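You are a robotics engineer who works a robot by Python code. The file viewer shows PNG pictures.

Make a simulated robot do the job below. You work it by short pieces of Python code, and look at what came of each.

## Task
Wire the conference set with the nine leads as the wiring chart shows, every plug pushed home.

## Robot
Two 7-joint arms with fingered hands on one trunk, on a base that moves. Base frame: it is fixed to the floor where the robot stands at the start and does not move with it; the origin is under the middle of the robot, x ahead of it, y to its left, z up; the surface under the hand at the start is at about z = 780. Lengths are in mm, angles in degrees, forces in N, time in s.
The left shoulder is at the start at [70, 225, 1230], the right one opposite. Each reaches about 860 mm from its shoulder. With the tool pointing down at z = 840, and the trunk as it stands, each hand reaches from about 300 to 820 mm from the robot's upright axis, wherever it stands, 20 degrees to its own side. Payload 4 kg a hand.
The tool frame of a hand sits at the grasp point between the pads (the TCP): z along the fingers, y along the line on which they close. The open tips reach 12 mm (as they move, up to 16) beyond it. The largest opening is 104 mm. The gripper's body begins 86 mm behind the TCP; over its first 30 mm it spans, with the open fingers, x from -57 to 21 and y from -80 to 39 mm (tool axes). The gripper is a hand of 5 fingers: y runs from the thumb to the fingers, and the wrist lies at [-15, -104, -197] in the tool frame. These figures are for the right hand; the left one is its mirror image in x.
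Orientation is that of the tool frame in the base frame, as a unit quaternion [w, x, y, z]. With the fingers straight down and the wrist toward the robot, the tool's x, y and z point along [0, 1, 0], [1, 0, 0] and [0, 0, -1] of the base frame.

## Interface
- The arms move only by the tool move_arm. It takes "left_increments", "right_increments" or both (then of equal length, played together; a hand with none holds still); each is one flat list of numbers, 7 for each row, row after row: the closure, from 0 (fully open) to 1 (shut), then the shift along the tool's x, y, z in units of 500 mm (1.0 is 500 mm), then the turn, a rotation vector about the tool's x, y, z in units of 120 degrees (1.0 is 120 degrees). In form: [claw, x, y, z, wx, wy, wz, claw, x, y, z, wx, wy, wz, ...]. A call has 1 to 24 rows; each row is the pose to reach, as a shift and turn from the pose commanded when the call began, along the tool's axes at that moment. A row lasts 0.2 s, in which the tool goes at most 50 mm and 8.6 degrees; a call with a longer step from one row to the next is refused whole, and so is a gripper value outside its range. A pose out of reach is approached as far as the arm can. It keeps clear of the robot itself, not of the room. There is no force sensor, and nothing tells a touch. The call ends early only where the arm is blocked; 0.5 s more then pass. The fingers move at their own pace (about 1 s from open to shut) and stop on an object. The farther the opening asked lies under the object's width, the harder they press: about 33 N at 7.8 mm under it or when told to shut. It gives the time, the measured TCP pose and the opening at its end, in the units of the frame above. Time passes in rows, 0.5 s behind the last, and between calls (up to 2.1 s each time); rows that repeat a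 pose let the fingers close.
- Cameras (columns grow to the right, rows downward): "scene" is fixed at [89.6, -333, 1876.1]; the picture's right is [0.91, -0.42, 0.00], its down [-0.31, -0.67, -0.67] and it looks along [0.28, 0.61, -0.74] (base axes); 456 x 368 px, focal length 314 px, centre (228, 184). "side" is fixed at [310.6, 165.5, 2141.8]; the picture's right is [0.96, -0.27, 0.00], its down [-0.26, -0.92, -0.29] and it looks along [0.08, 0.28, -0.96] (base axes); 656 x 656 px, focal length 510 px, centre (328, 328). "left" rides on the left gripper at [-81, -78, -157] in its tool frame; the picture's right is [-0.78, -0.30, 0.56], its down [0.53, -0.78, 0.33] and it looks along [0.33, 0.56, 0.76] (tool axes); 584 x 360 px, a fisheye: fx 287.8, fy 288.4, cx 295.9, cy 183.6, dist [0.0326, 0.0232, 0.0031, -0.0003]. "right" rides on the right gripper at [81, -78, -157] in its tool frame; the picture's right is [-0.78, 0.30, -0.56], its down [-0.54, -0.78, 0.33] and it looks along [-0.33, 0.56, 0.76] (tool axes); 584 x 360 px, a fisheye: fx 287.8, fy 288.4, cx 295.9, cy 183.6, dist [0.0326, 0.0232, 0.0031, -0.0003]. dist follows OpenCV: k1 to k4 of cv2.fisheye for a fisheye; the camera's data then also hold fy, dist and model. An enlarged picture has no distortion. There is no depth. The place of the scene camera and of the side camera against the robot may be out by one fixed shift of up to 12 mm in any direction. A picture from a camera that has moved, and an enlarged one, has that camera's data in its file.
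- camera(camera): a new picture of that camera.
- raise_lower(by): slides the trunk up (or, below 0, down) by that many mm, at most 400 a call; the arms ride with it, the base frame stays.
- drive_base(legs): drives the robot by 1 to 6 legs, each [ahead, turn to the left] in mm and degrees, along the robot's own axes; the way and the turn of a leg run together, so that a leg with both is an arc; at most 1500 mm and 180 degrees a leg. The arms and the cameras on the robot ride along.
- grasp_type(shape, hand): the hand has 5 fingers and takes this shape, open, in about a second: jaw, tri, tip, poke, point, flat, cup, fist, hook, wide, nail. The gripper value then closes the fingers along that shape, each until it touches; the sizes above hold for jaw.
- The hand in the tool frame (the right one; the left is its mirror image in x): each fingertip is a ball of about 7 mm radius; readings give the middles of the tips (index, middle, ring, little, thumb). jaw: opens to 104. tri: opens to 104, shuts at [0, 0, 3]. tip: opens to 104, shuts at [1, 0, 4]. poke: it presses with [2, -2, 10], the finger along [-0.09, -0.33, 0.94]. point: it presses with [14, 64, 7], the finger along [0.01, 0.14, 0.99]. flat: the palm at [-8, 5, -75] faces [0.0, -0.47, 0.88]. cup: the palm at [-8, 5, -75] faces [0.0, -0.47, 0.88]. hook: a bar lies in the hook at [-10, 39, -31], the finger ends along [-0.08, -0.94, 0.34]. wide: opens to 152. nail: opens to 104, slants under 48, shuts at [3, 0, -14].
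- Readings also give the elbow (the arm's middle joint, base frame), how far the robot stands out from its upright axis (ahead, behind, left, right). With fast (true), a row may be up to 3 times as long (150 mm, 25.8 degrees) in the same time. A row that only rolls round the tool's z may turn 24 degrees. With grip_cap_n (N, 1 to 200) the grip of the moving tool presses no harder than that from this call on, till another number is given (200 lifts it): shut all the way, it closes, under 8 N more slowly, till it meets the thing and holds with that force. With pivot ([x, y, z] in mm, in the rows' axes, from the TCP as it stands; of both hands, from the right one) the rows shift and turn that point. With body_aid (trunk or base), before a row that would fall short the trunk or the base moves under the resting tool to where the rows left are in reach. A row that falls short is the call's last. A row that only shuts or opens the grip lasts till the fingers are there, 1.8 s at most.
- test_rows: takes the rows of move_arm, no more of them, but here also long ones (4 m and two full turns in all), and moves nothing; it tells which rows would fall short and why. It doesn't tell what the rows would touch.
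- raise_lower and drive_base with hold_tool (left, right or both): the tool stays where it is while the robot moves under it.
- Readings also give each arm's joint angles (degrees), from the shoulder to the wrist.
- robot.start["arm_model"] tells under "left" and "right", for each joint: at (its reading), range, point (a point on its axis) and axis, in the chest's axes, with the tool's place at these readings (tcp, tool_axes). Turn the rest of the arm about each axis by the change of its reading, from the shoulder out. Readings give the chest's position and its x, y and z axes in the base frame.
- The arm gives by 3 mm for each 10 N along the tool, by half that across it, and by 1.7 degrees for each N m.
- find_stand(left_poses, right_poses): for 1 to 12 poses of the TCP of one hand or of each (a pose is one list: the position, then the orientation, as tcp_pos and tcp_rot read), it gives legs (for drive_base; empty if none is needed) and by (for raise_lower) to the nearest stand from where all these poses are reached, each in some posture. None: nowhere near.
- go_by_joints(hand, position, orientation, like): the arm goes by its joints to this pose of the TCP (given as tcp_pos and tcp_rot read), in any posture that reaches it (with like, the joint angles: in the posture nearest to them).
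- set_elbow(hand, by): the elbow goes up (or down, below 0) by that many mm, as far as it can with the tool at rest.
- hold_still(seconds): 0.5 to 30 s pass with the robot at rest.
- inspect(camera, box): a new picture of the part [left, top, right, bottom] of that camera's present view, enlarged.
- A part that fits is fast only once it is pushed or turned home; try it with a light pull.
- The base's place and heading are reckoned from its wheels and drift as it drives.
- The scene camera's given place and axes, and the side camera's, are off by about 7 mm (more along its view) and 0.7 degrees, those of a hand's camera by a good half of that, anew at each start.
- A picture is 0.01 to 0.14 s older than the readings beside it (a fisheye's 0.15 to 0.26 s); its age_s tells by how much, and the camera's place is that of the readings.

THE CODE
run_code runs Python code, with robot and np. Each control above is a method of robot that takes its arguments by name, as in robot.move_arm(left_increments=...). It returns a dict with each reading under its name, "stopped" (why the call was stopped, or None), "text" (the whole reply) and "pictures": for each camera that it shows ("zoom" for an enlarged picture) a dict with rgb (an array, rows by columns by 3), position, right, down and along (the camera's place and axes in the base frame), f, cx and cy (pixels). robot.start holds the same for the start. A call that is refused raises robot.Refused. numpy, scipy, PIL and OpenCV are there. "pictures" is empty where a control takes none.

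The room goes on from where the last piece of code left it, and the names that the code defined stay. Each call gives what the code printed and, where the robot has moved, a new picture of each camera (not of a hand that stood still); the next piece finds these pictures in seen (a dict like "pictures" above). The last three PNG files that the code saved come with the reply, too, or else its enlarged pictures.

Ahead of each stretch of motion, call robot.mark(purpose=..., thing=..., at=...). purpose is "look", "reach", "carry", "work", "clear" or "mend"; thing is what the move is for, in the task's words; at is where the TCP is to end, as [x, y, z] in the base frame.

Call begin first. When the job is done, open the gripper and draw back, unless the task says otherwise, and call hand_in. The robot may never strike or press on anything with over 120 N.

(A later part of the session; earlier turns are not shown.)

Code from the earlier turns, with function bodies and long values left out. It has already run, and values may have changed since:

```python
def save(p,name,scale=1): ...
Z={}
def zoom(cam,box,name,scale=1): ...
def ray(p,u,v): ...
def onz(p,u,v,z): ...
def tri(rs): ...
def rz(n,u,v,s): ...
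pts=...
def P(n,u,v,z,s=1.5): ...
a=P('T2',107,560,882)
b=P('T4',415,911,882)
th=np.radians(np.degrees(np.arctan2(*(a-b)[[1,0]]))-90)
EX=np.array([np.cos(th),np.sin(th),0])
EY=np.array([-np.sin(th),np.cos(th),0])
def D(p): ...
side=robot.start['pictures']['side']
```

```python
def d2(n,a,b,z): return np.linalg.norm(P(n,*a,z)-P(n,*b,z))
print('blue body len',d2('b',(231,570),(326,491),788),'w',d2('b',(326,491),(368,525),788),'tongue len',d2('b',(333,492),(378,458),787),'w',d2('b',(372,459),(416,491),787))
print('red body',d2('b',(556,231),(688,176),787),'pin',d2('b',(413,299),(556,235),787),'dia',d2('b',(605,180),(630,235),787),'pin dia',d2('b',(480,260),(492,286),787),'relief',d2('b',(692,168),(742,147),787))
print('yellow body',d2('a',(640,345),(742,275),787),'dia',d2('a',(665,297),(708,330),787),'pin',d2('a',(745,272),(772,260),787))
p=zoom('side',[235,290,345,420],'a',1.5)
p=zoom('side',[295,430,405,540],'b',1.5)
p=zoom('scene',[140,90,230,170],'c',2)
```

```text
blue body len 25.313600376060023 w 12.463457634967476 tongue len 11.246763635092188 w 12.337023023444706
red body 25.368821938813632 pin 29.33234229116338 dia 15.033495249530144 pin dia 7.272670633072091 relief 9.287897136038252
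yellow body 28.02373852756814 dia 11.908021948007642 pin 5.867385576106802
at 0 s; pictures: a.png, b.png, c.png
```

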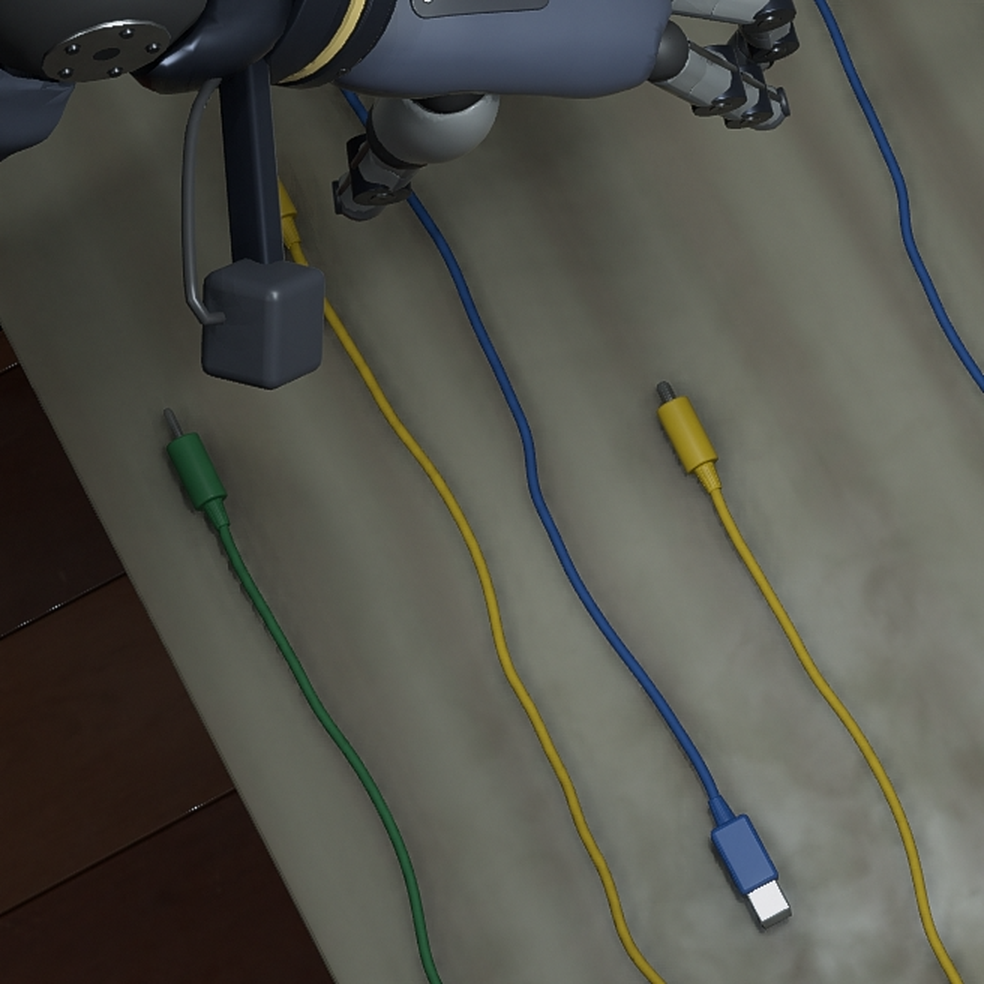

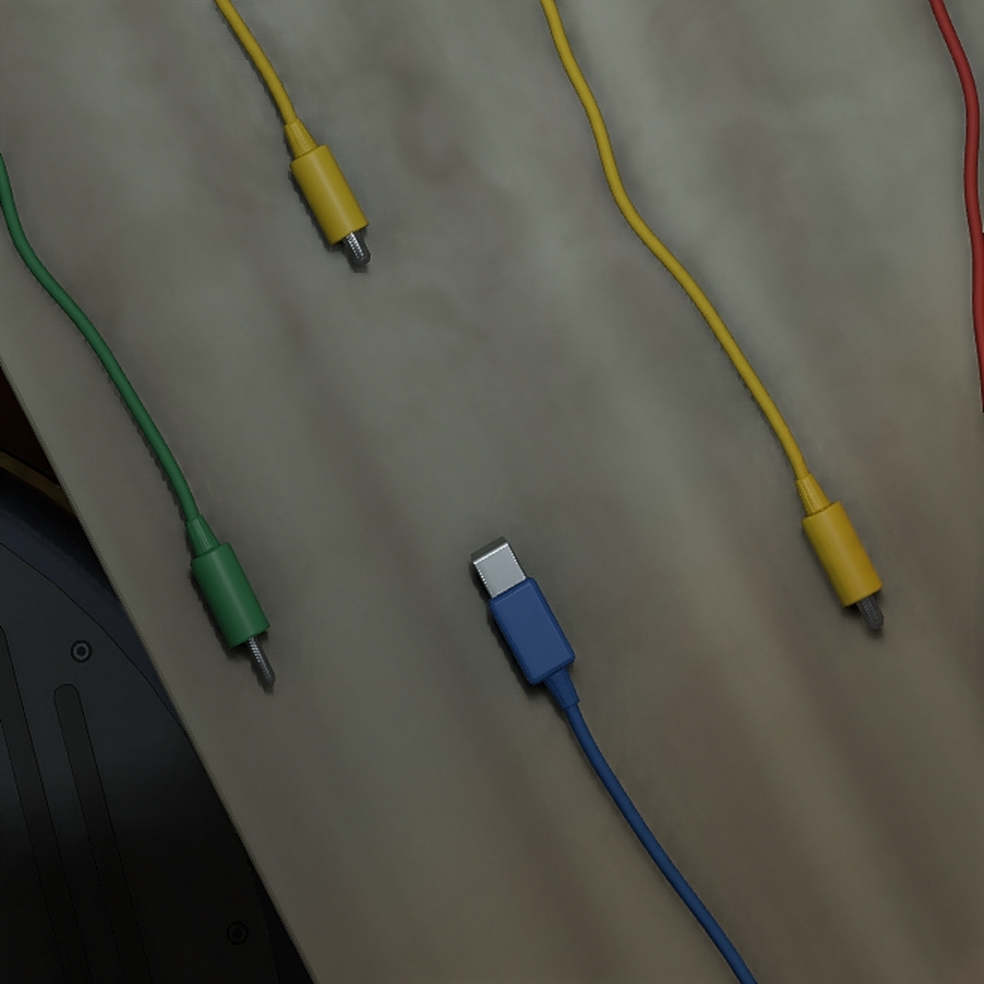

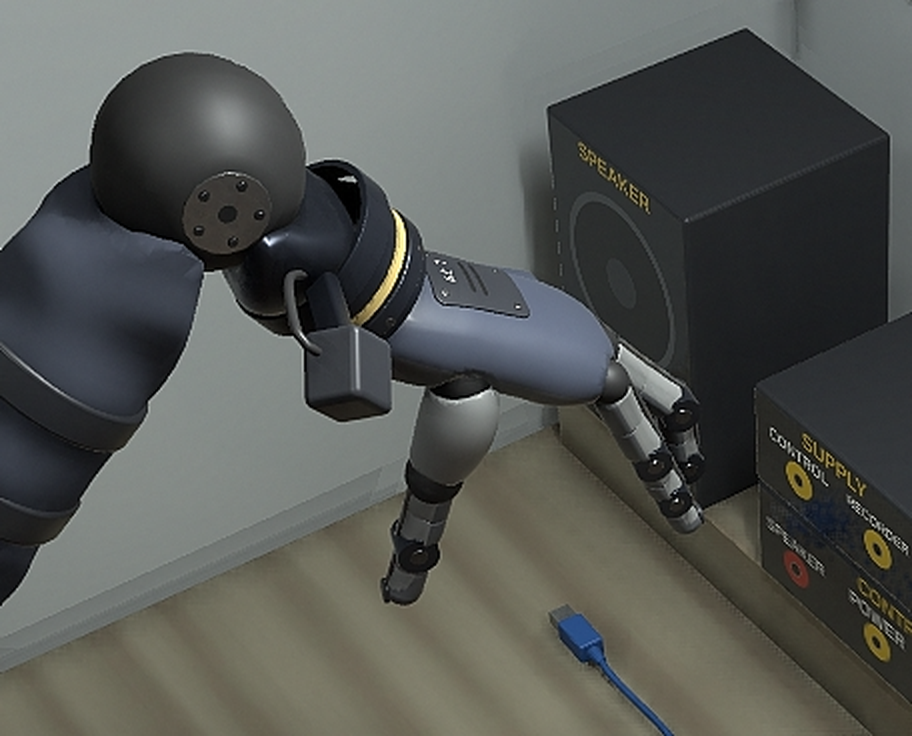

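```python
p=zoom('side',[30,420,360,656],'a',1.5)
p=zoom('scene',[0,160,260,368],'b',2)
p=zoom('scene',[320,190,456,368],'c',2)
```

```text
at 0 s; pictures: a.png, b.png, c.png
```

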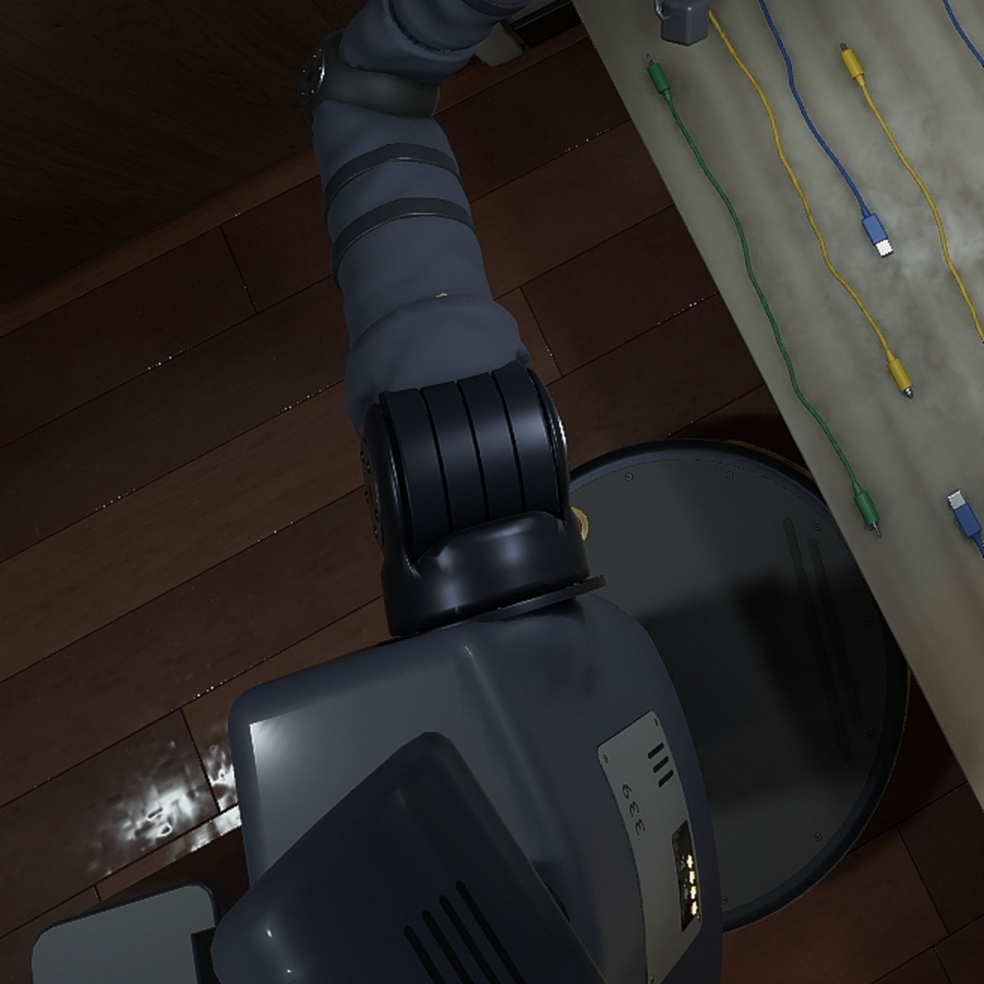

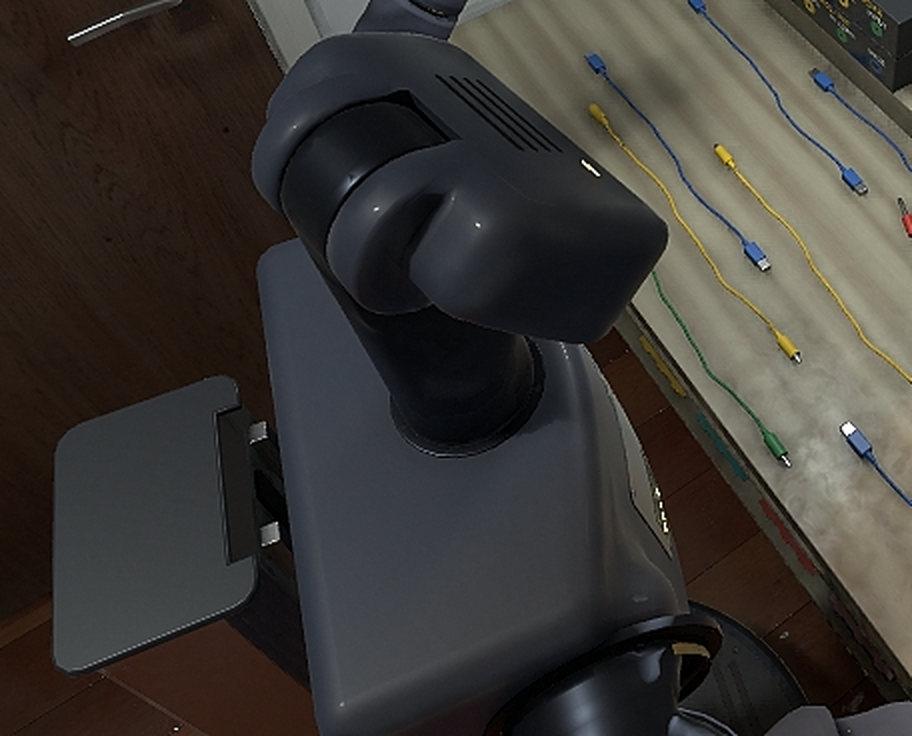

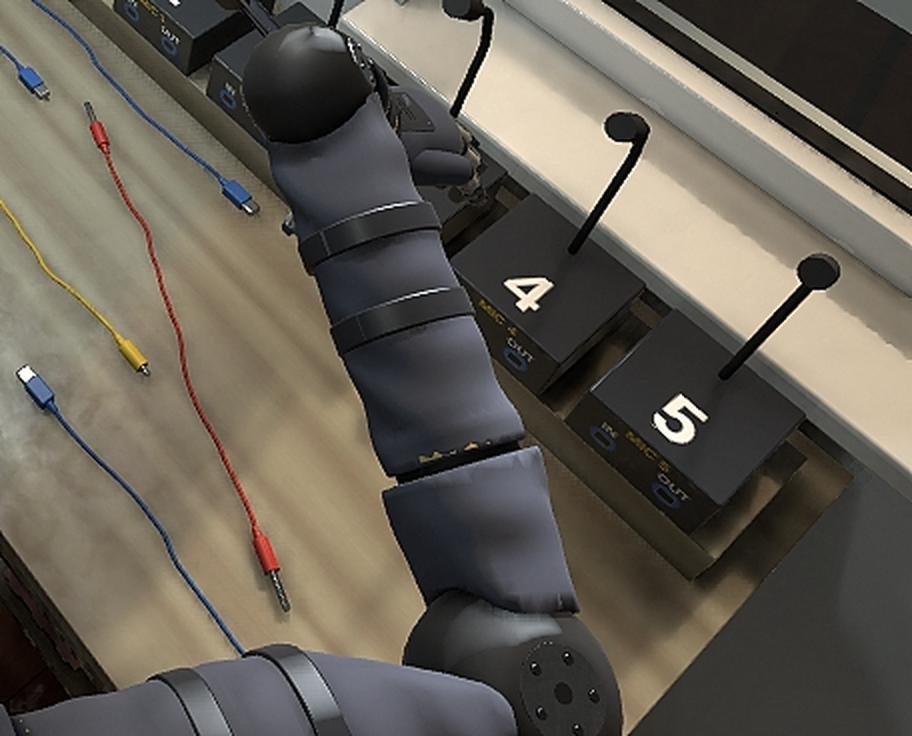

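```python
lib=r'''
import numpy as np, cv2
from PIL import Image, ImageDraw
from scipy.spatial.transform import Rotation as Rot, Slerp
from scipy.optimize import least_squares
from scipy import ndimage as ndi
CORR={c:np.zeros(6) for c in ['scene','side','left','right']}   # camera-frame shift (mm), turn (deg)
def camRt(p,corr=None):
    R=np.array([p['right'],p['down'],p['along']],float).T
    U,_,V=np.linalg.svd(R);R=U@V
    c=CORR[p['cam']] if corr is None else corr
    return R@Rot.from_rotvec(np.radians(c[3:6])).as_matrix(), np.array(p['position'],float)+R@c[:3]
def proj(p,X,corr=None):
    R,t=camRt(p,corr);X=np.asarray(X,float);q=(X-t)@R
    a=q[...,0]/q[...,2];b=q[...,1]/q[...,2]
    if p.get('dist') is not None:
        r=np.hypot(q[...,0],q[...,1])+1e-12;th=np.arctan2(r,q[...,2]);k=p['dist']
        td=th*(1+k[0]*th**2+k[1]*th**4+k[2]*th**6+k[3]*th**8)
        return np.stack([p['f']*td*q[...,0]/r+p['cx'],p['fy']*td*q[...,1]/r+p['cy']],-1)
    return np.stack([p['f']*a+p['cx'],p['f']*b+p['cy']],-1)
def ray(p,u,v,corr=None):
    R,t=camRt(p,corr)
    if p.get('dist') is not None:
        K=np.array([[p['f'],0,p['cx']],[0,p['fy'],p['cy']],[0,0,1.]])
        xy=cv2.fisheye.undistortPoints(np.array([[[u,v]]],float),K,np.array(p['dist'],float))[0,0]
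    else: xy=[(u-p['cx'])/p['f'],(v-p['cy'])/p['f']]
    d=R@np.array([xy[0],xy[1],1.]);return t,d/np.linalg.norm(d)
def onplane(p,u,v,X0,n):
    o,d=ray(p,u,v);return o+d*((np.asarray(X0)-o)@n)/(d@n)
def onz(p,u,v,z): return onplane(p,u,v,np.array([0,0,z]),np.array([0,0,1.]))
def sample(p,X,order=1):
    uv=proj(p,X)-0.5
    return cv2.remap(np.asarray(p['rgb']).astype(np.float32),uv[...,0].astype(np.float32),uv[...,1].astype(np.float32),cv2.INTER_CUBIC if order==3 else cv2.INTER_LINEAR,borderValue=0)
def rect(p,C,eu,ev,hw,hh,s):
    u=(np.arange(int(2*hw*s))+0.5)/s-hw;v=(np.arange(int(2*hh*s))+0.5)/s-hh
    X=np.asarray(C)+u[None,:,None]*eu+v[:,None,None]*ev
    return sample(p,X,3)
def sv(a,name,g=1.0):
    a=np.clip(np.asarray(a,float),0,255)
    if g!=1: a=255*(a/255)**g
    Image.fromarray(a.astype(np.uint8)).save(name)
'''
open('lib1.py','w').write(lib);exec(lib)
STATE=dict(robot.start)
def snap(cam,box=None):
    r=robot.inspect(camera=cam,box=[float(b) for b in box]) if box is not None else robot.camera(camera=cam)
    p=dict(r['pictures']['zoom' if box is not None else cam]);p['cam']=cam
    return p
SIZE={'scene':(456,368),'side':(656,656),'left':(584,360),'right':(584,360)}
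FULL={c:dict(robot.start['pictures'][c],cam=c) for c in SIZE}
def W(X,Y,z): return X*EX+Y*EY+np.array([0,0,z])
UP=np.array([0,0,1.])
def zoom_at(cam,X,zf=6,full=None):
    f=full or FULL[cam];u,v=proj(f,X);w,h=SIZE[cam]
    if cam in('left','right'): a=b=w/zf/2
    else: a,b=w/zf/2,h/zf/2
    u=np.clip(u,a,w-a);v=np.clip(v,b,h-b)
    return snap(cam,[round(u-a),round(v-b),round(u+a),round(v+b)])
for n,c in {'S1':'scene','L1':'left','R1':'right','T2':'side','T3':'side','T4':'side','s_dev':'scene','t_dev':'side','t_mic':'side'}.items(): Z[n]['cam']=c
ps=zoom_at('scene',W(689,480,870));pt=zoom_at('side',W(689,480,870));pl=zoom_at('left',W(689,450,870),4)
print(ps['f'],pt['f'],pl['f'],pl['rgb'].shape)
sv(np.vstack([rect(p,W(689,490,875),-EY,-UP,170,70,3) for p in (ps,pt,pl)]),'a.png',0.7)
```

```text
1883.2 3041.6 1094.8 (584, 584, 3)
at 0 s; pictures: a.png
```

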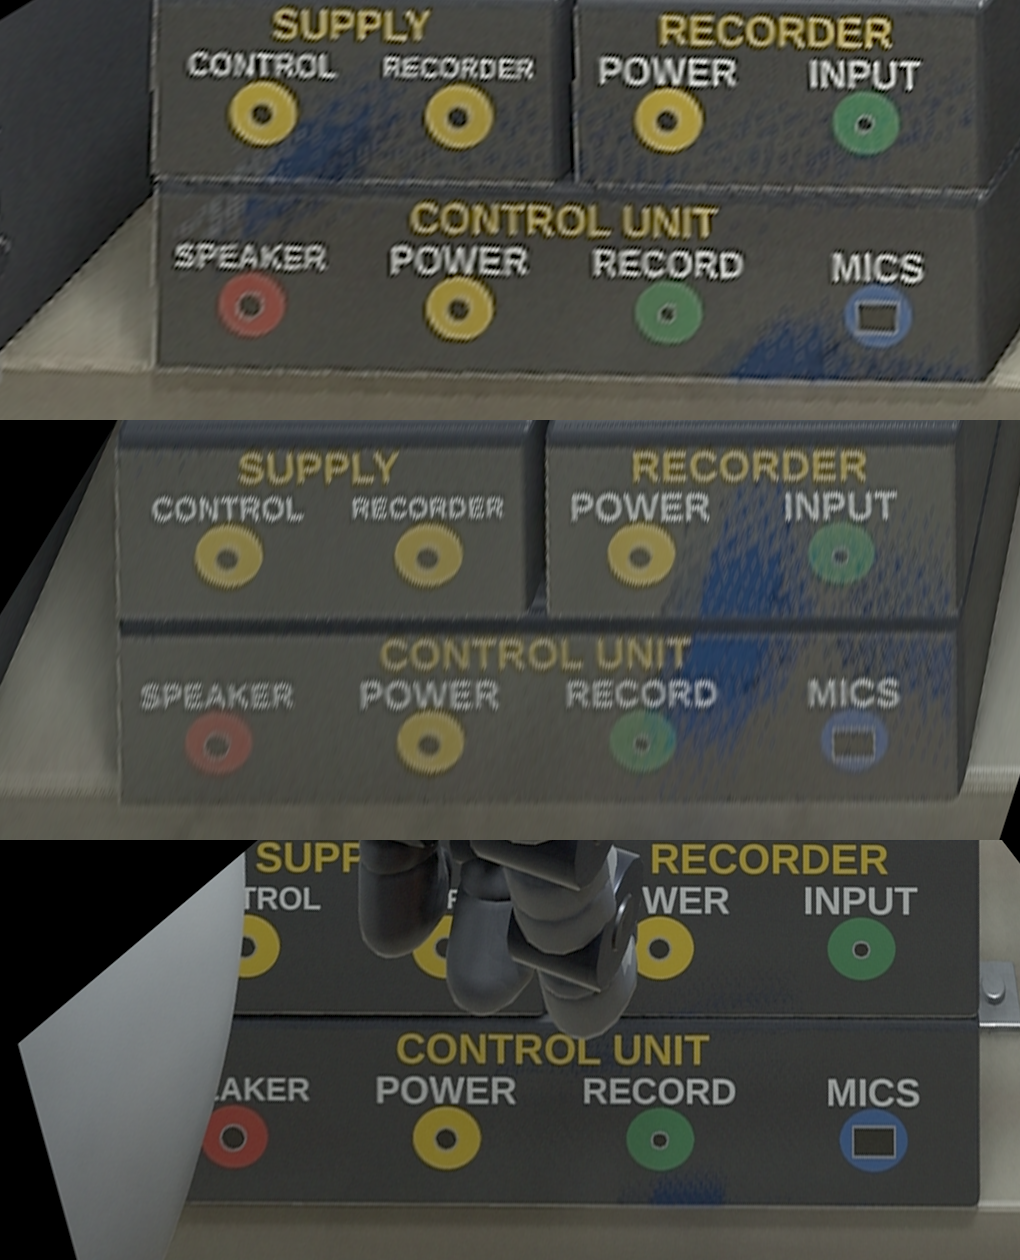

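```python
def upd(r):
    for k,v in r.items():
        if k not in('pictures',): STATE[k]=v
    if r.get('stopped'): print('STOPPED',r['stopped'])
    return r
robot.mark(purpose='reach',thing='plugs of the leads',at=list(STATE['left_tcp_pos']))
r=upd(robot.grasp_type(shape='tip',hand='left'));print(r['text'])
p=zoom('scene',[140,90,230,170],'c',2)
```

```text
clock: 0.9
left_tcp_pos: [342.5, 525.1, 1093.7]
left_tcp_rot: [0.0, 0.707, 0.707, 0.0]
left_gripper_width: 103.3
left_shape: tip
left_fingertips: [[-1.4, 58.6, 3.3], [9.6, -3.8, -42.3], [24.9, -8.3, -49.9], [36.7, -9.6, -54.5], [0.2, -58.5, 2.0]]
left_joint angles: [-22.9, 57.5, 64.2, 118.3, 76.3, -97.6, -1.5]
left_elbow: [14.7, 513.7, 1076.4]
right_tcp_pos: [564.1, 22.7, 1072.5]
right_tcp_rot: [0.001, 0.706, 0.708, 0.0]
right_gripper_width: 103.5
right_shape: jaw
right_fingertips: [[6.3, 58.2, 2.5], [-10.5, 59.3, 4.0], [-27.6, 58.8, 0.0], [-43.5, 57.4, -18.7], [0.1, -59.1, 1.5]]
right_joint angles: [81.5, 13.6, -73.0, 96.6, -133.5, 97.1, -106.7]
right_elbow: [394.3, -283.7, 1188.0]
trunk travel left (down, up): [-725.0, 215.0]
robot x, y, heading: [-3.8, 0.0, -0.3]
stands out: [640.0, 270.0, 591.0, 348.0]
chest position: [-0.1, -0.0, 1229.2]
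chest axes: [[1.0, 0.0, -0.0001], [0.0, 1.0, -0.0002], [0.0001, 0.0002, 1.0]]
at 1 s; pictures: scene, side, c.png
```

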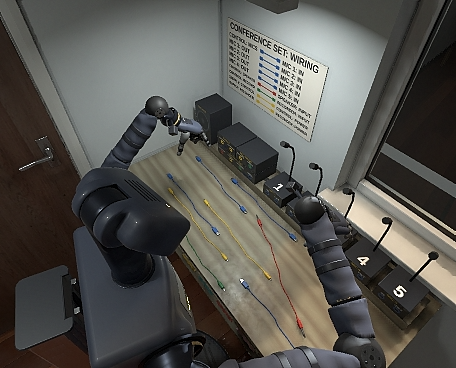

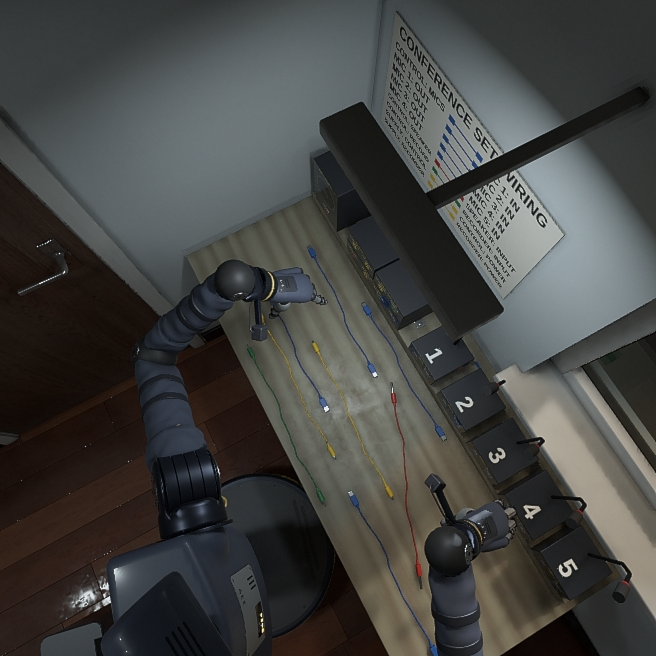

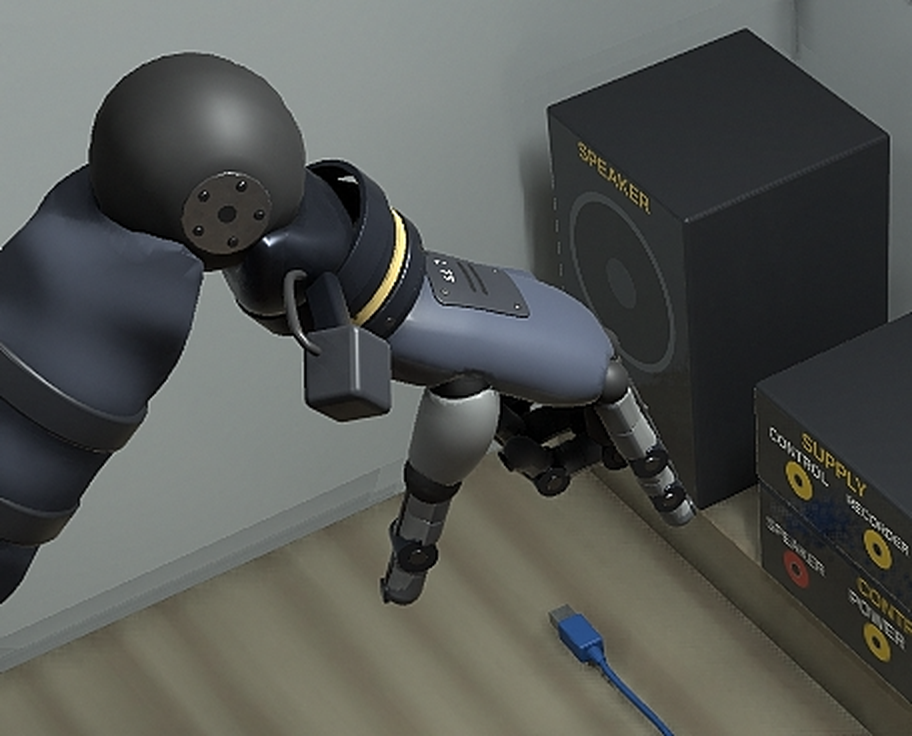

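```python
def q2R(q): return Rot.from_quat([q[1],q[2],q[3],q[0]]).as_matrix()
def R2q(R): 
    q=Rot.from_matrix(R).as_quat();return [float(q[3]),float(q[0]),float(q[1]),float(q[2])]
def tcp(h): return np.array(STATE[h+'_tcp_pos'],float),q2R(STATE[h+'_tcp_rot'])
print(STATE['left_tcp_rot'],STATE['left_tcp_pos'],STATE['left_fingertips'])
FULL['left']=snap('left');sv(cv2.resize(FULL['left']['rgb'],None,fx=2,fy=2,interpolation=cv2.INTER_CUBIC),'a.png',0.7)
t,R=tcp('left')
p1=zoom_at('scene',t+R@[10,0,-40]);p2=zoom_at('left',t+R@[10,15,-20],2.5)
def draw(p,pts,name,s=2,g=0.6,col=(255,0,0),rad=None):
    im=Image.fromarray((255*(np.asarray(p['rgb'])/255.)**g).astype(np.uint8));im=im.resize((int(im.width*s),int(im.height*s)),Image.LANCZOS);d=ImageDraw.Draw(im)
    for X in pts:
        u,v=proj(p,X)*s;r=3 if rad is None else rad*p['f']*s/((X-camRt(p)[1])@camRt(p)[0][:,2]);d.ellipse([u-r,v-r,u+r,v+r],outline=col)
    im.save(name)
tips=[t+R@np.array(x) for x in STATE['left_fingertips']]
draw(p1,tips,'b.png',2,rad=7);draw(p2,tips,'c.png',1.5,rad=7)
```

```text
[0.0, 0.707, 0.707, 0.0] [342.5, 525.1, 1093.7] [[-1.4, 58.6, 3.3], [9.6, -3.8, -42.3], [24.9, -8.3, -49.9], [36.7, -9.6, -54.5], [0.2, -58.5, 2.0]]
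at 1 s; pictures: a.png, b.png, c.png
```

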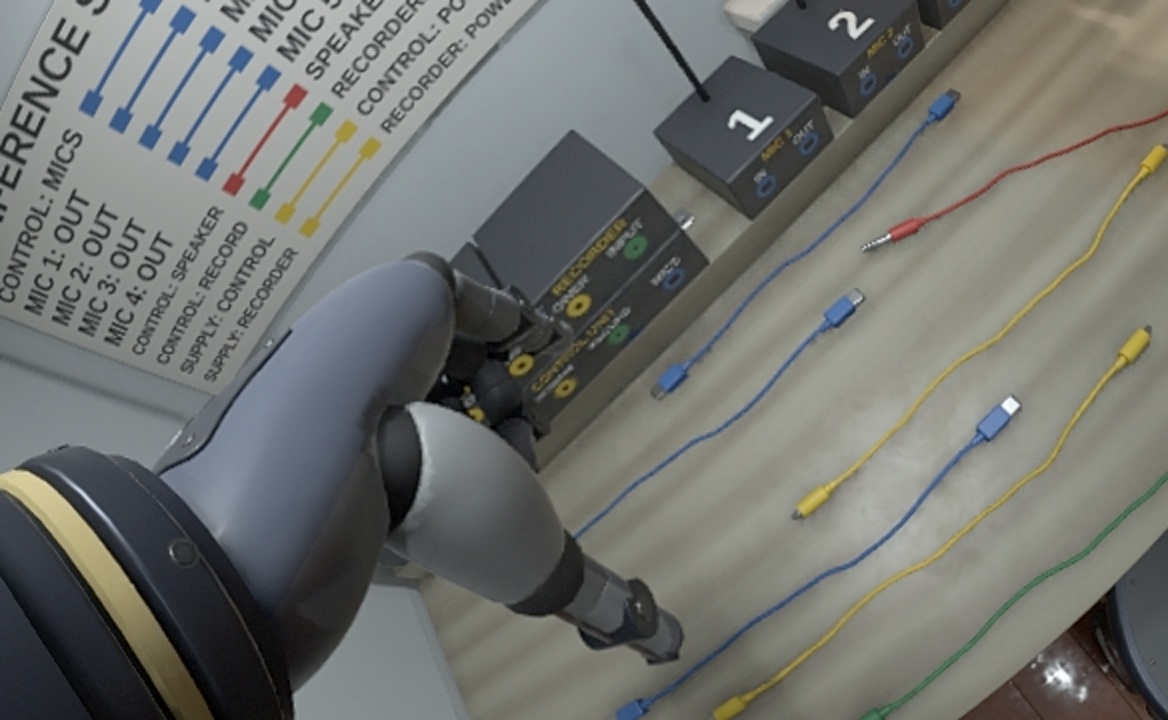

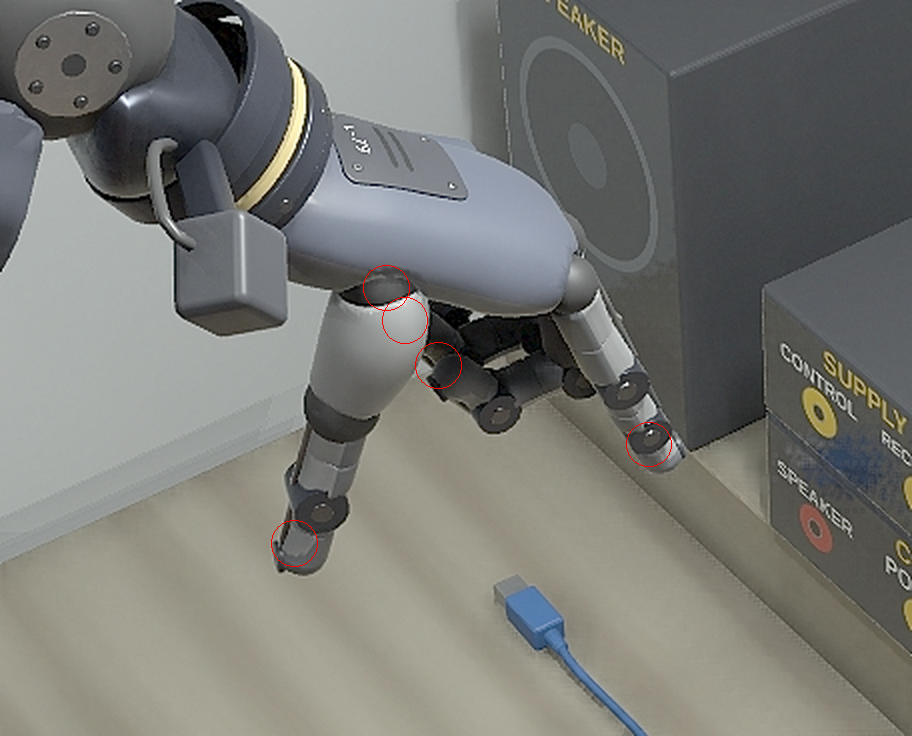

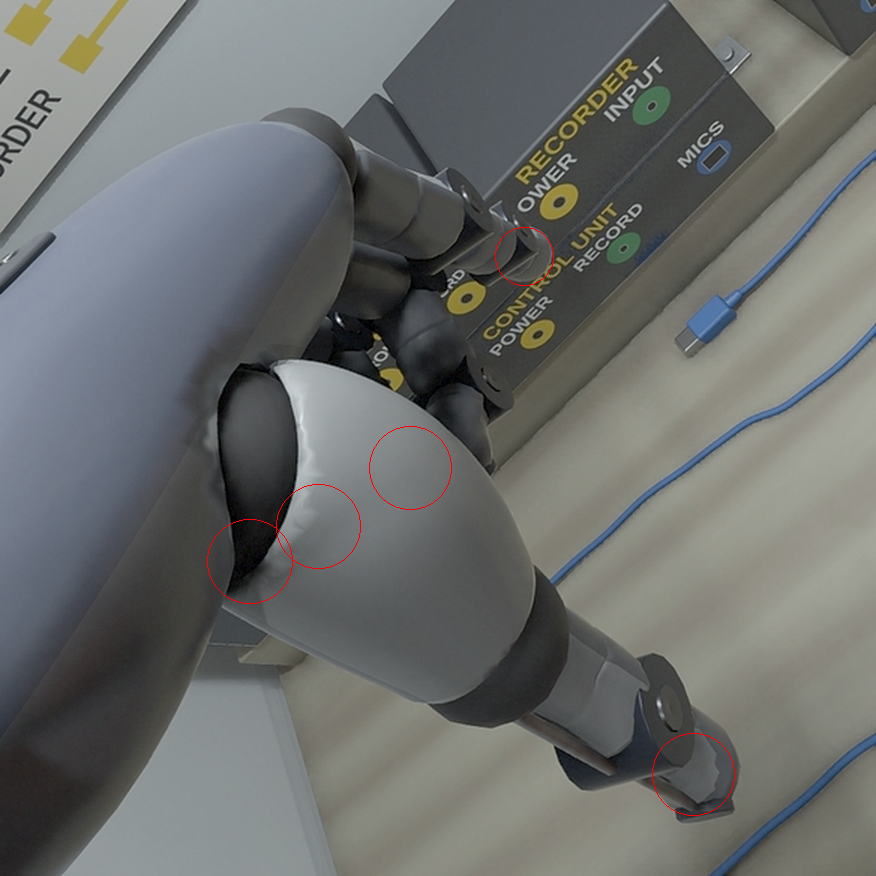

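```python
AM=robot.start['arm_model']
def fk(h,q,full=False):
    m=AM[h];R=np.eye(3);t=np.zeros(3);pts=[];axs=[]
    for i in range(7):
        a=np.array(m['axis'][i]);a=a/np.linalg.norm(a);p=np.array(m['point'][i])
        pts.append(R@p+t);axs.append(R@a)
        Ri=Rot.from_rotvec(a*np.radians(q[i]-m['at'][i])).as_matrix()
        t=R@(p-Ri@p)+t;R=R@Ri
    X=R@np.array(m['tcp'])+t;RR=R@np.array(m['tool_axes']).T
    return (X,RR,np.array(pts),np.array(axs)) if full else (X,RR)
def ik(h,X,R,q0,iters=60,qpref=None):
    q=np.array(q0,float);rg=np.array(AM[h]['range']);mid=rg.mean(1);half=(rg[:,1]-rg[:,0])/2
    for it in range(iters):
        x,r,pts,axs=fk(h,q,True)
        e=np.r_[X-x,200*Rot.from_matrix(R@r.T).as_rotvec()]
        J=np.vstack([np.cross(axs,x-pts).T,200*axs.T])
        Ji=J.T@np.linalg.inv(J@J.T+25*np.eye(6))
        u=(q-mid)/half;g=-0.15*u**7-0.004*u
        if qpref is not None: g=g-0.02*np.radians(q-qpref)
        dq=Ji@e+(np.eye(7)-np.linalg.pinv(J)@J)@g*(it<iters-8)
        dq*=min(1,0.25/np.abs(dq).max()) if np.abs(dq).max()>0 else 1
        q=np.clip(q+np.degrees(dq),rg[:,0],rg[:,1])
    x,r,pts,_=fk(h,q,True)
    return q,np.linalg.norm(X-x),np.degrees(Rot.from_matrix(R@r.T).magnitude()),pts
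def gripR(h,a,alpha=30):
    a=np.asarray(a,float);a=a/np.linalg.norm(a);up=UP-a*(a@UP);up/=np.linalg.norm(up)
    s,c=np.sin(np.radians(alpha)),np.cos(np.radians(alpha))
    z=a*s-up*c;x=(a*c+up*s)*(1 if h=='right' else -1)
    return np.array([x,np.cross(z,x),z]).T
def dirD(phi): return np.cos(np.radians(phi))*EX+np.sin(np.radians(phi))*EY
def tochest(X,R,base):
    bx,by,hd,cz=base   # desk frame place, heading in desk frame, chest z
    Rb=Rot.from_euler('z',hd+np.degrees(th),degrees=True).as_matrix()
    return Rb.T@(X-W(bx,by,cz)),Rb.T@R
def chain(h,poses,base,q0,n=6,verbose=True):
    q=np.array(q0,float);prev=None
    Rb=Rot.from_euler('z',base[2]+np.degrees(th),degrees=True).as_matrix()
    for (X,Y,z,phi,al) in poses:
        cur=np.array([X,Y,z,phi,al],float);worst=0
        for s in ([1] if prev is None else np.linspace(0,1,n+1)[1:]):
            c=cur if prev is None else prev+(cur-prev)*s
            q,e,er,pts=ik(h,*tochest(W(*c[:3]),gripR(h,dirD(c[3]),c[4]),base),q,60 if prev is None else 25);worst=max(worst,e+er*3)
        prev=cur
        if verbose: print(cur.astype(int),'q',q.astype(int),'err %.0f'%worst,'elbow',D(Rb@pts[3]+W(base[0],base[1],base[3])).astype(int))
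    return q
for base in [(100,0,0,1230)]:
    print('right')
    chain('right',[(550,20,1000,77,0),(376,25,790,90,30),(670,-224,847,0,30),(450,-400,790,-90,30),(670,-308,847,0,30),(655,50,790,-90,30),(670,112,847,0,30),(670,369,839,0,30),(655,440,790,90,30),(596,193,790,100,30),(450,0,790,180,30)],base,AM['right']['at'])
    print('left')
    chain('left',[(450,450,1000,-103,0),(585,280,790,-90,30),(670,252,847,0,30),(670,750,847,0,30),(603,670,790,90,30),(670,369,839,0,30),(317,489,790,90,30),(670,580,904,0,30),(450,500,790,-180,30),(670,56,847,0,30)],base,AM['left']['at'])
```

```text
right
[ 550   20 1000   77    0] q [ 106    8 -110  115 -115   85  -56] err 0 elbow [ 487 -255 1315]
[376  25 790  90  30] q [  82  -11 -147  127 -164   84    9] err 61 elbow [ 486 -149 1172]
[ 670 -224  847    0   30] q [  82   27 -121   95 -134   90    4] err 42 elbow [ 467 -361 1182]
[ 450 -400  790  -90   30] q [  70   48 -114   90  -94   97   57] err 0 elbow [ 384 -462 1147]
[ 670 -308  847    0   30] q [  82   40 -119   98 -141   85   -2] err 0 elbow [ 428 -425 1184]
[655  50 790 -90  30] q [  68  -23 -102    4  -89  111   42] err 141 elbow [ 444  -78 1119]
[670 112 847   0  30] q [  78  -19  -31   16  -30  109 -168] err 1252 elbow [ 473 -104 1184]
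[670 369 839   0  30] q [  44  -22   -6   16    1  108 -159] err 952 elbow [ 397  -94 1028]
[655 440 790  90  30] q [ 112  -22    9    2  164  -33 -134] err 1204 elbow [ 444 -101 1364]
[596 193 790 100  30] q [ 170  -23  -55    2   82 -103 -172] err 1706 elbow [ 210  -81 1524]
[450   0 790 180  30] q [ 170  -23  -62    2   73 -107 -172] err 1437 elbow [ 212  -79 1523]
left
[ 450  450 1000 -103    0] q [-30  49  51 127  73 -83  -8] err 0 elbow [  78  485 1048]
[585 280 790 -90  30] q [ -3  35  -2  98  60 -51   8] err 0 elbow [171 417 961]
[670 252 847   0  30] q [ 13  -4  -9  97 -43 -88 101] err 0 elbow [266 195 915]
[670 750 847   0  30] q [ 34  39  20  40   1 -45  66] err 0 elbow [ 327  438 1033]
[603 670 790  90  30] q [ 53  25  25  16 -45 -92 159] err 56 elbow [ 416  376 1071]
[670 369 839   0  30] q [ 12   0   6  97 -35 -78  90] err 0 elbow [262 229 912]
[317 489 790  90  30] q [   7  -17   47  109  -64 -101  129] err 0 elbow [223 140 914]
[670 580 904   0  30] q [ 24  14  29  87 -17 -72  65] err 0 elbow [317 319 949]
[ 450  500  790 -180   30] q [  35   53  -42   42   96 -107 -101] err 0 elbow [ 300  483 1071]
[670  56 847   0  30] q [  23  -15  -31   77  -47 -101  123] err 0 elbow [308 124 947]
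at 1 s; pictures: none, as the robot has not moved
```

```python
def unit(v): v=np.asarray(v,float);return v/np.linalg.norm(v,axis=-1,keepdims=True)
def rotm(a,ang): return Rot.from_rotvec(np.outer(np.atleast_1d(ang),a)).as_matrix()
def dec3(Rs,a1,a2,a3):
    # Rs = R(a1,t1)R(a2,t2)R(a3,t3): both solutions
    v=Rs@a3;A=a1@a3-(a1@a2)*(a2@a3);B=a1@np.cross(a2,a3);C=v@a1-(a1@a2)*(a2@a3)
    r=np.hypot(A,B);ph=np.arctan2(B,A);d=np.arccos(np.clip(C/r,-1,1));out=[]
    for t2 in (ph+d,ph-d):
        R2=rotm(a2,t2);u=R2@a3
        up=u-np.outer(u@a1,a1);vp=v-np.outer(v@a1,a1)
        t1=np.arctan2(np.cross(up,vp)@a1,(up*vp).sum(1))
        R3=np.transpose(rotm(a1,t1)@R2,(0,2,1))@Rs
        t3=Rot.from_matrix(R3).as_rotvec()@a3
        out.append(np.degrees(np.stack([t1,t2,t3],1)))
    return out
PSI=np.radians(np.arange(-180,180,4.))
def allik(h,X,R):
    m=AM[h];ax=unit(m['axis']);pt=np.array(m['point']);at=np.array(m['at']);rg=np.array(m['range']);mid=rg.mean(1)
    S=pt[1];Wr=pt[5];T0=np.array(m['tool_axes']).T;wl=T0.T@(Wr-np.array(m['tcp']))
    w=X+R@wl;L=np.linalg.norm(w-S)
    q4=np.linspace(14,144,261);R4=rotm(ax[3],np.radians(q4-at[3]));ws=R4@(Wr-pt[3])+pt[3]-S;Ls=np.linalg.norm(ws,axis=1)
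    if L>Ls.max() or L<Ls.min(): return np.zeros((0,7)),np.zeros(0),np.zeros((0,3)),L
    q=np.interp(L,Ls[::-1],q4[::-1]);R4=rotm(ax[3],np.radians(q-at[3]))[0];w0=R4@(Wr-pt[3])+pt[3]-S
    n=unit(w-S);e0=pt[3]-S;n0=unit(w0);p0=unit(e0-n0*(e0@n0));p1=unit(-UP+n*n[2])
    R0=np.array([n,p1,np.cross(n,p1)]).T@np.array([n0,p0,np.cross(n0,p0)])
    sg=1 if h=='left' else -1
    Rs=rotm(n,PSI*sg)@R0;Rw=np.transpose(Rs@R4,(0,2,1))@(R@T0.T)
    Q=[];PS=[];EL=[]
    for s in dec3(Rs,*ax[:3]):
        for ww in dec3(Rw,*ax[4:]):
            qq=np.c_[s+at[:3],np.full(len(s),q),ww+at[4:]];qq=(qq-mid+180)%360-180+mid
            ok=((qq>rg[:,0]+2)&(qq<rg[:,1]-2)).all(1);Q.append(qq[ok]);PS.append(np.degrees(PSI)[ok]);EL.append((Rs@e0+S)[ok])
    return np.vstack(Q),np.concatenate(PS),np.vstack(EL),L
def report(h,poses,base):
    for (X,Y,z,phi,al) in poses:
        Q,ps,el,L=allik(h,*tochest(W(X,Y,z),gripR(h,dirD(phi),al),base))
        nat=(Q[:,5]*(1 if h=='right' else -1)>0)&(ps>-30)&(ps<130)
        s='%s L=%d '%((X,Y,z,phi),L)
        if nat.any():
            o=np.argsort(ps[nat]);qq=Q[nat][o];pp=ps[nat][o]
            s+='psi %d..%d (%d) '%(pp[0],pp[-1],len(pp))+str(qq[0].astype(int))+str(qq[-1].astype(int))
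        print(s)
for h in('left','right'):
    x,r=fk(h,AM[h]['at']);Q,ps,el,L=allik(h,x,r);i=np.abs(Q-AM[h]['at']).sum(1).argmin();print(h,Q[i],ps[i])
base=(100,0,0,1230)
print('right')
report('right',[(376,25,790,90,30),(670,-224,847,0,30),(450,-400,790,-90,30),(670,-308,847,0,30),(670,-84,847,0,30),(655,50,790,-90,30),(670,56,847,0,30),(670,112,847,0,30),(670,252,839,0,30),(655,440,790,90,30),(596,193,790,100,30),(450,0,790,180,30),(450,-150,790,-90,30)],base)
print('left')
report('left',[(585,280,790,-90,30),(655,50,790,-90,30),(670,252,847,0,30),(670,750,847,0,30),(603,670,790,90,30),(655,440,790,90,30),(670,369,839,0,30),(317,489,790,90,30),(670,580,904,0,30),(450,500,790,-180,30),(670,112,847,0,30),(670,56,847,0,30),(670,-28,847,0,30),(670,-84,847,0,30),(307,67,790,-90,30),(463,-12,790,-90,30),(434,-199,790,-110,30)],base)
```

```text
left [-22.5  57.4  64.  118.2  76.2 -97.8  -1.6] 44.0
right [  80.3   13.3  -71.6   96.6 -134.7   98.  -107.6] 72.0
right
(376, 25, 790, 90) L=325 psi 4..64 (16) [ -14   24  -53  126  161   56 -107][  43   30 -114  126  161   74  -50]
(670, -224, 847, 0) L=458 psi -20..128 (28) [ 12 -18  -1  95 124  80 -83][  93   19 -137   95 -124   80   12]
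(450, -400, 790, -90) L=477 psi 92..128 (10) [  50   51  -84   90 -108  111   54][  84   42 -136   90  -82   84   56]
(670, -308, 847, 0) L=446 psi -24..128 (27) [ 14 -18  13  98 128  72 -96][  94   32 -138   98 -132   76    7]
(670, -84, 847, 0) L=509 psi -12..128 (27) [ 18 -19 -21  81 123  94 -64][  91   -2 -134   81 -110   84   13]
(655, 50, 790, -90) L=757 
(670, 56, 847, 0) L=589 psi 28..112 (14) [ 42 -20 -57  53 161 108 -31][  78  -20 -122   53 -114   94    2]
(670, 112, 847, 0) L=628 
(670, 252, 839, 0) L=735 
(655, 440, 790, 90) L=726 
(596, 193, 790, 100) L=527 psi 72..116 (12) [  54    3  -94   76 -161   42  -80][  78   -6 -130   76 -161   33  -36]
(450, 0, 790, 180) L=494 psi -4..128 (34) [  13   -6  -13   86 -136  111  128][  85   14 -137   86  -12   33  107]
(450, -150, 790, -90) L=509 psi 76..128 (14) [ 54  18 -90  82 -95 112  80][  84    4 -138   82  -56   79   72]
left
(585, 280, 790, -90) L=448 psi -28..124 (39) [ 16 -13  48  98  23 -91 -35][  76   65 -126   98  -40   -7  162]
(655, 50, 790, -90) L=475 psi -24..128 (39) [  9 -18   8  91  12 -64  -2][  85   23 -138   91   -5  -27  160]
(670, 252, 847, 0) L=453 psi -24..128 (30) [ 13 -20   5  97 -55 -75  90][  93   23 -137   97   52  -79 -168]
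(670, 750, 847, 0) L=613 psi -28..128 (40) [ 46  27  57  40 -25 -41  42][  72   61 -116   40   63  -25  117]
(603, 670, 790, 90) L=690 
(655, 440, 790, 90) L=659 
(670, 369, 839, 0) L=452 psi -28..104 (34) [ 18 -18  25  97 -47 -64  74][  72   50 -107   97   29  -82  167]
(317, 489, 790, 90) L=404 psi -28..128 (16) [ 10 -19  51 109 -67 -97 128][  79   69 -134  109   75  -85 -122]
(670, 580, 904, 0) L=490 psi -28..124 (39) [ 36   0  48  87 -30 -64  46][ 105   66 -142   87   40  -52  153]
(450, 500, 790, -180) L=611 psi 68..128 (16) [  31   50  -27   42   85 -111 -101][  64   57 -111   42  139  -92 -110]
(670, 112, 847, 0) L=496 psi -16..128 (23) [ 15 -20 -16  85 -58 -90 110][  91    2 -135   85   66  -83 -165]
(670, 56, 847, 0) L=523 psi -8..128 (16) [ 20 -19 -26  77 -54 -97 120][  90   -6 -134   77   71  -84 -167]
(670, -28, 847, 0) L=571 psi 12..68 (15) [  33  -20  -44   61  -35 -106  138][  59   -9  -87   61   22 -110  168]
(670, -84, 847, 0) L=608 
(307, 67, 790, -90) L=282 psi -28..76 (34) [-51  18 -20 135   1 -35  34][  53   37 -142  135  -35  -81  147]
(463, -12, 790, -90) L=357 psi -28..119 (38) [-24 -11 -16 119   3 -56  13][  80   13 -144  119   -6  -66  166]
(434, -199, 790, -110) L=445 psi -28..128 (40) [-12 -17 -37  99  -3 -56  18][  86  -18 -142   99    5  -48  168]
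at 1 s; pictures: none, as the robot has not moved
```

```python
SOCK0={'mics':(369,839,'b'),'record':(440,839,'g'),'cpower':(511,839,'y'),'cspk':(582,839,'r'),'rinput':(374,902,'g'),'rpower':(441,902,'y'),'srec':(512,902,'y'),'sctl':(579,902,'y'),'spk':(745,845,'r')}
for i in range(5): SOCK0['m%din'%(i+1)]=(251-140*i,846,'b');SOCK0['m%dout'%(i+1)]=(195-140*i,846,'b')
P0={'scene':[zoom_at('scene',W(689,y,860)) for y in (730,480,230,-270)],'side':[zoom_at('side',W(689,y,860)) for y in (730,480,170,-60,-300)],
    'left':[zoom_at('left',W(689,y,860),5) for y in (450,220,60)],'right':[zoom_at('right',W(689,y,846),5) for y in (220,80,-60,-200)]}
rows=[]
for c in P0:
    im=0
    for p in P0[c]: im=np.maximum(im,rect(p,W(689,220,870),-EY,-UP,620,70,1.5))
    rows.append(im)
sv(np.vstack(rows),'a.png',0.6)
```

```text
at 1 s; pictures: a.png
```

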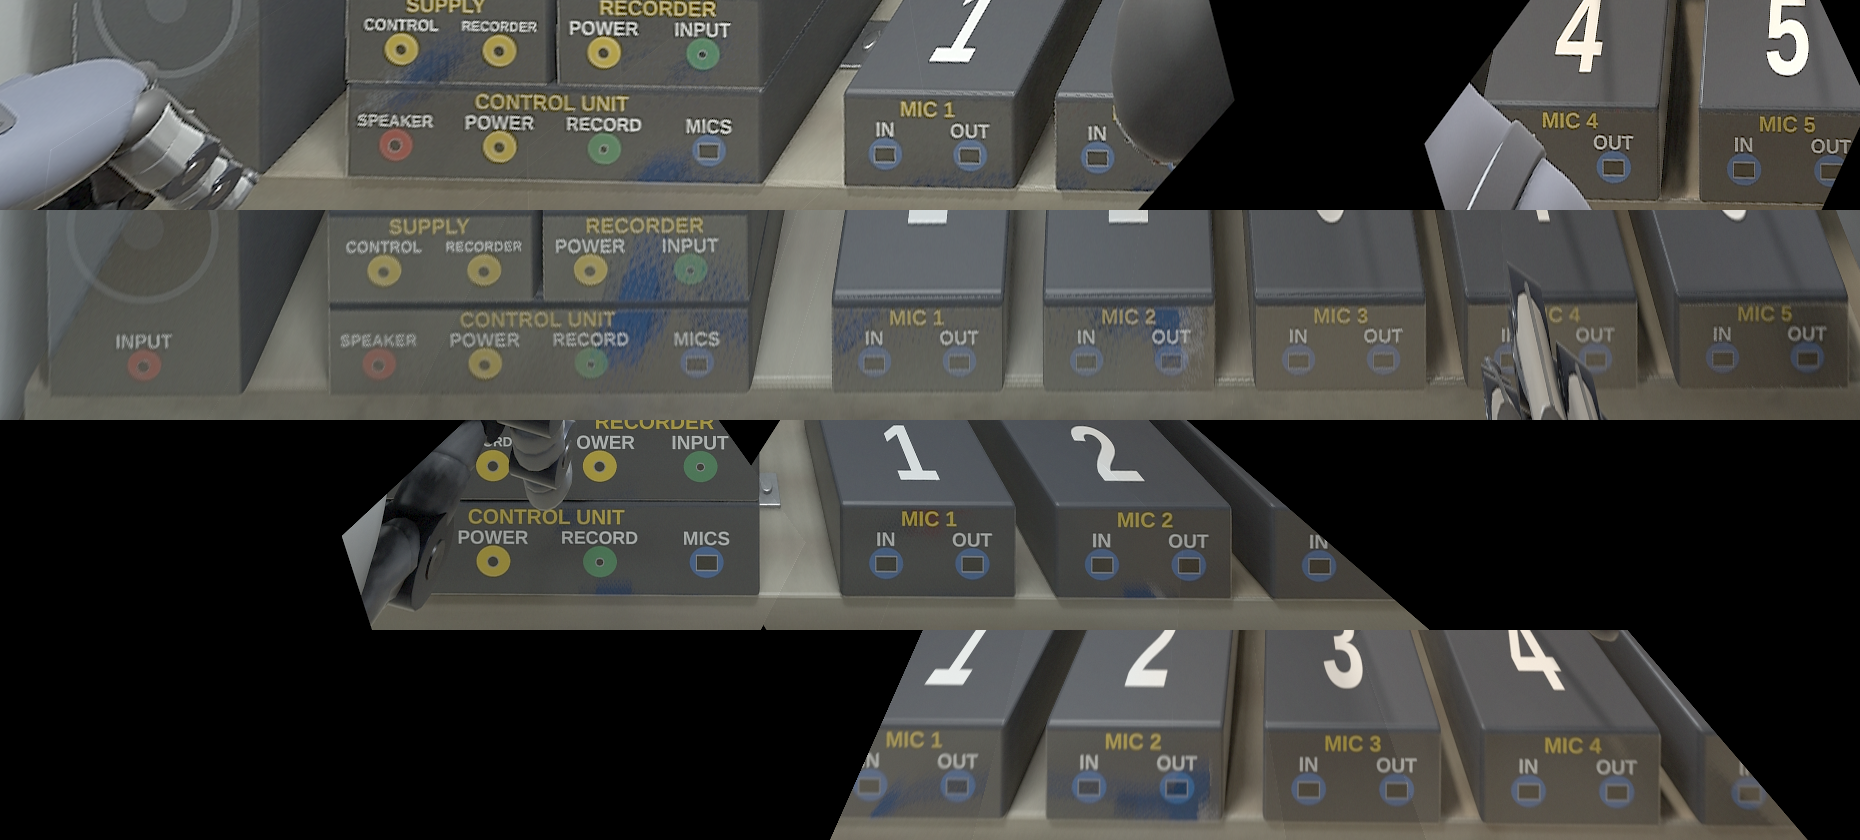

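```python
pa=zoom_at('left',W(689,369,840),6);pb=zoom_at('left',W(689,441,870),6);pc=zoom_at('left',W(689,220,840),6)
sv(np.hstack([rect(pa,W(689,369,840),-EY,-UP,16,16,12),rect(pb,W(689,440,840),-EY,-UP,16,16,12),rect(pb,W(689,440,904),-EY,-UP,16,16,12),rect(pc,W(689,250,840),-EY,-UP,16,16,12)]),'a.png',0.6)
```

```text
at 1 s; pictures: a.png
```

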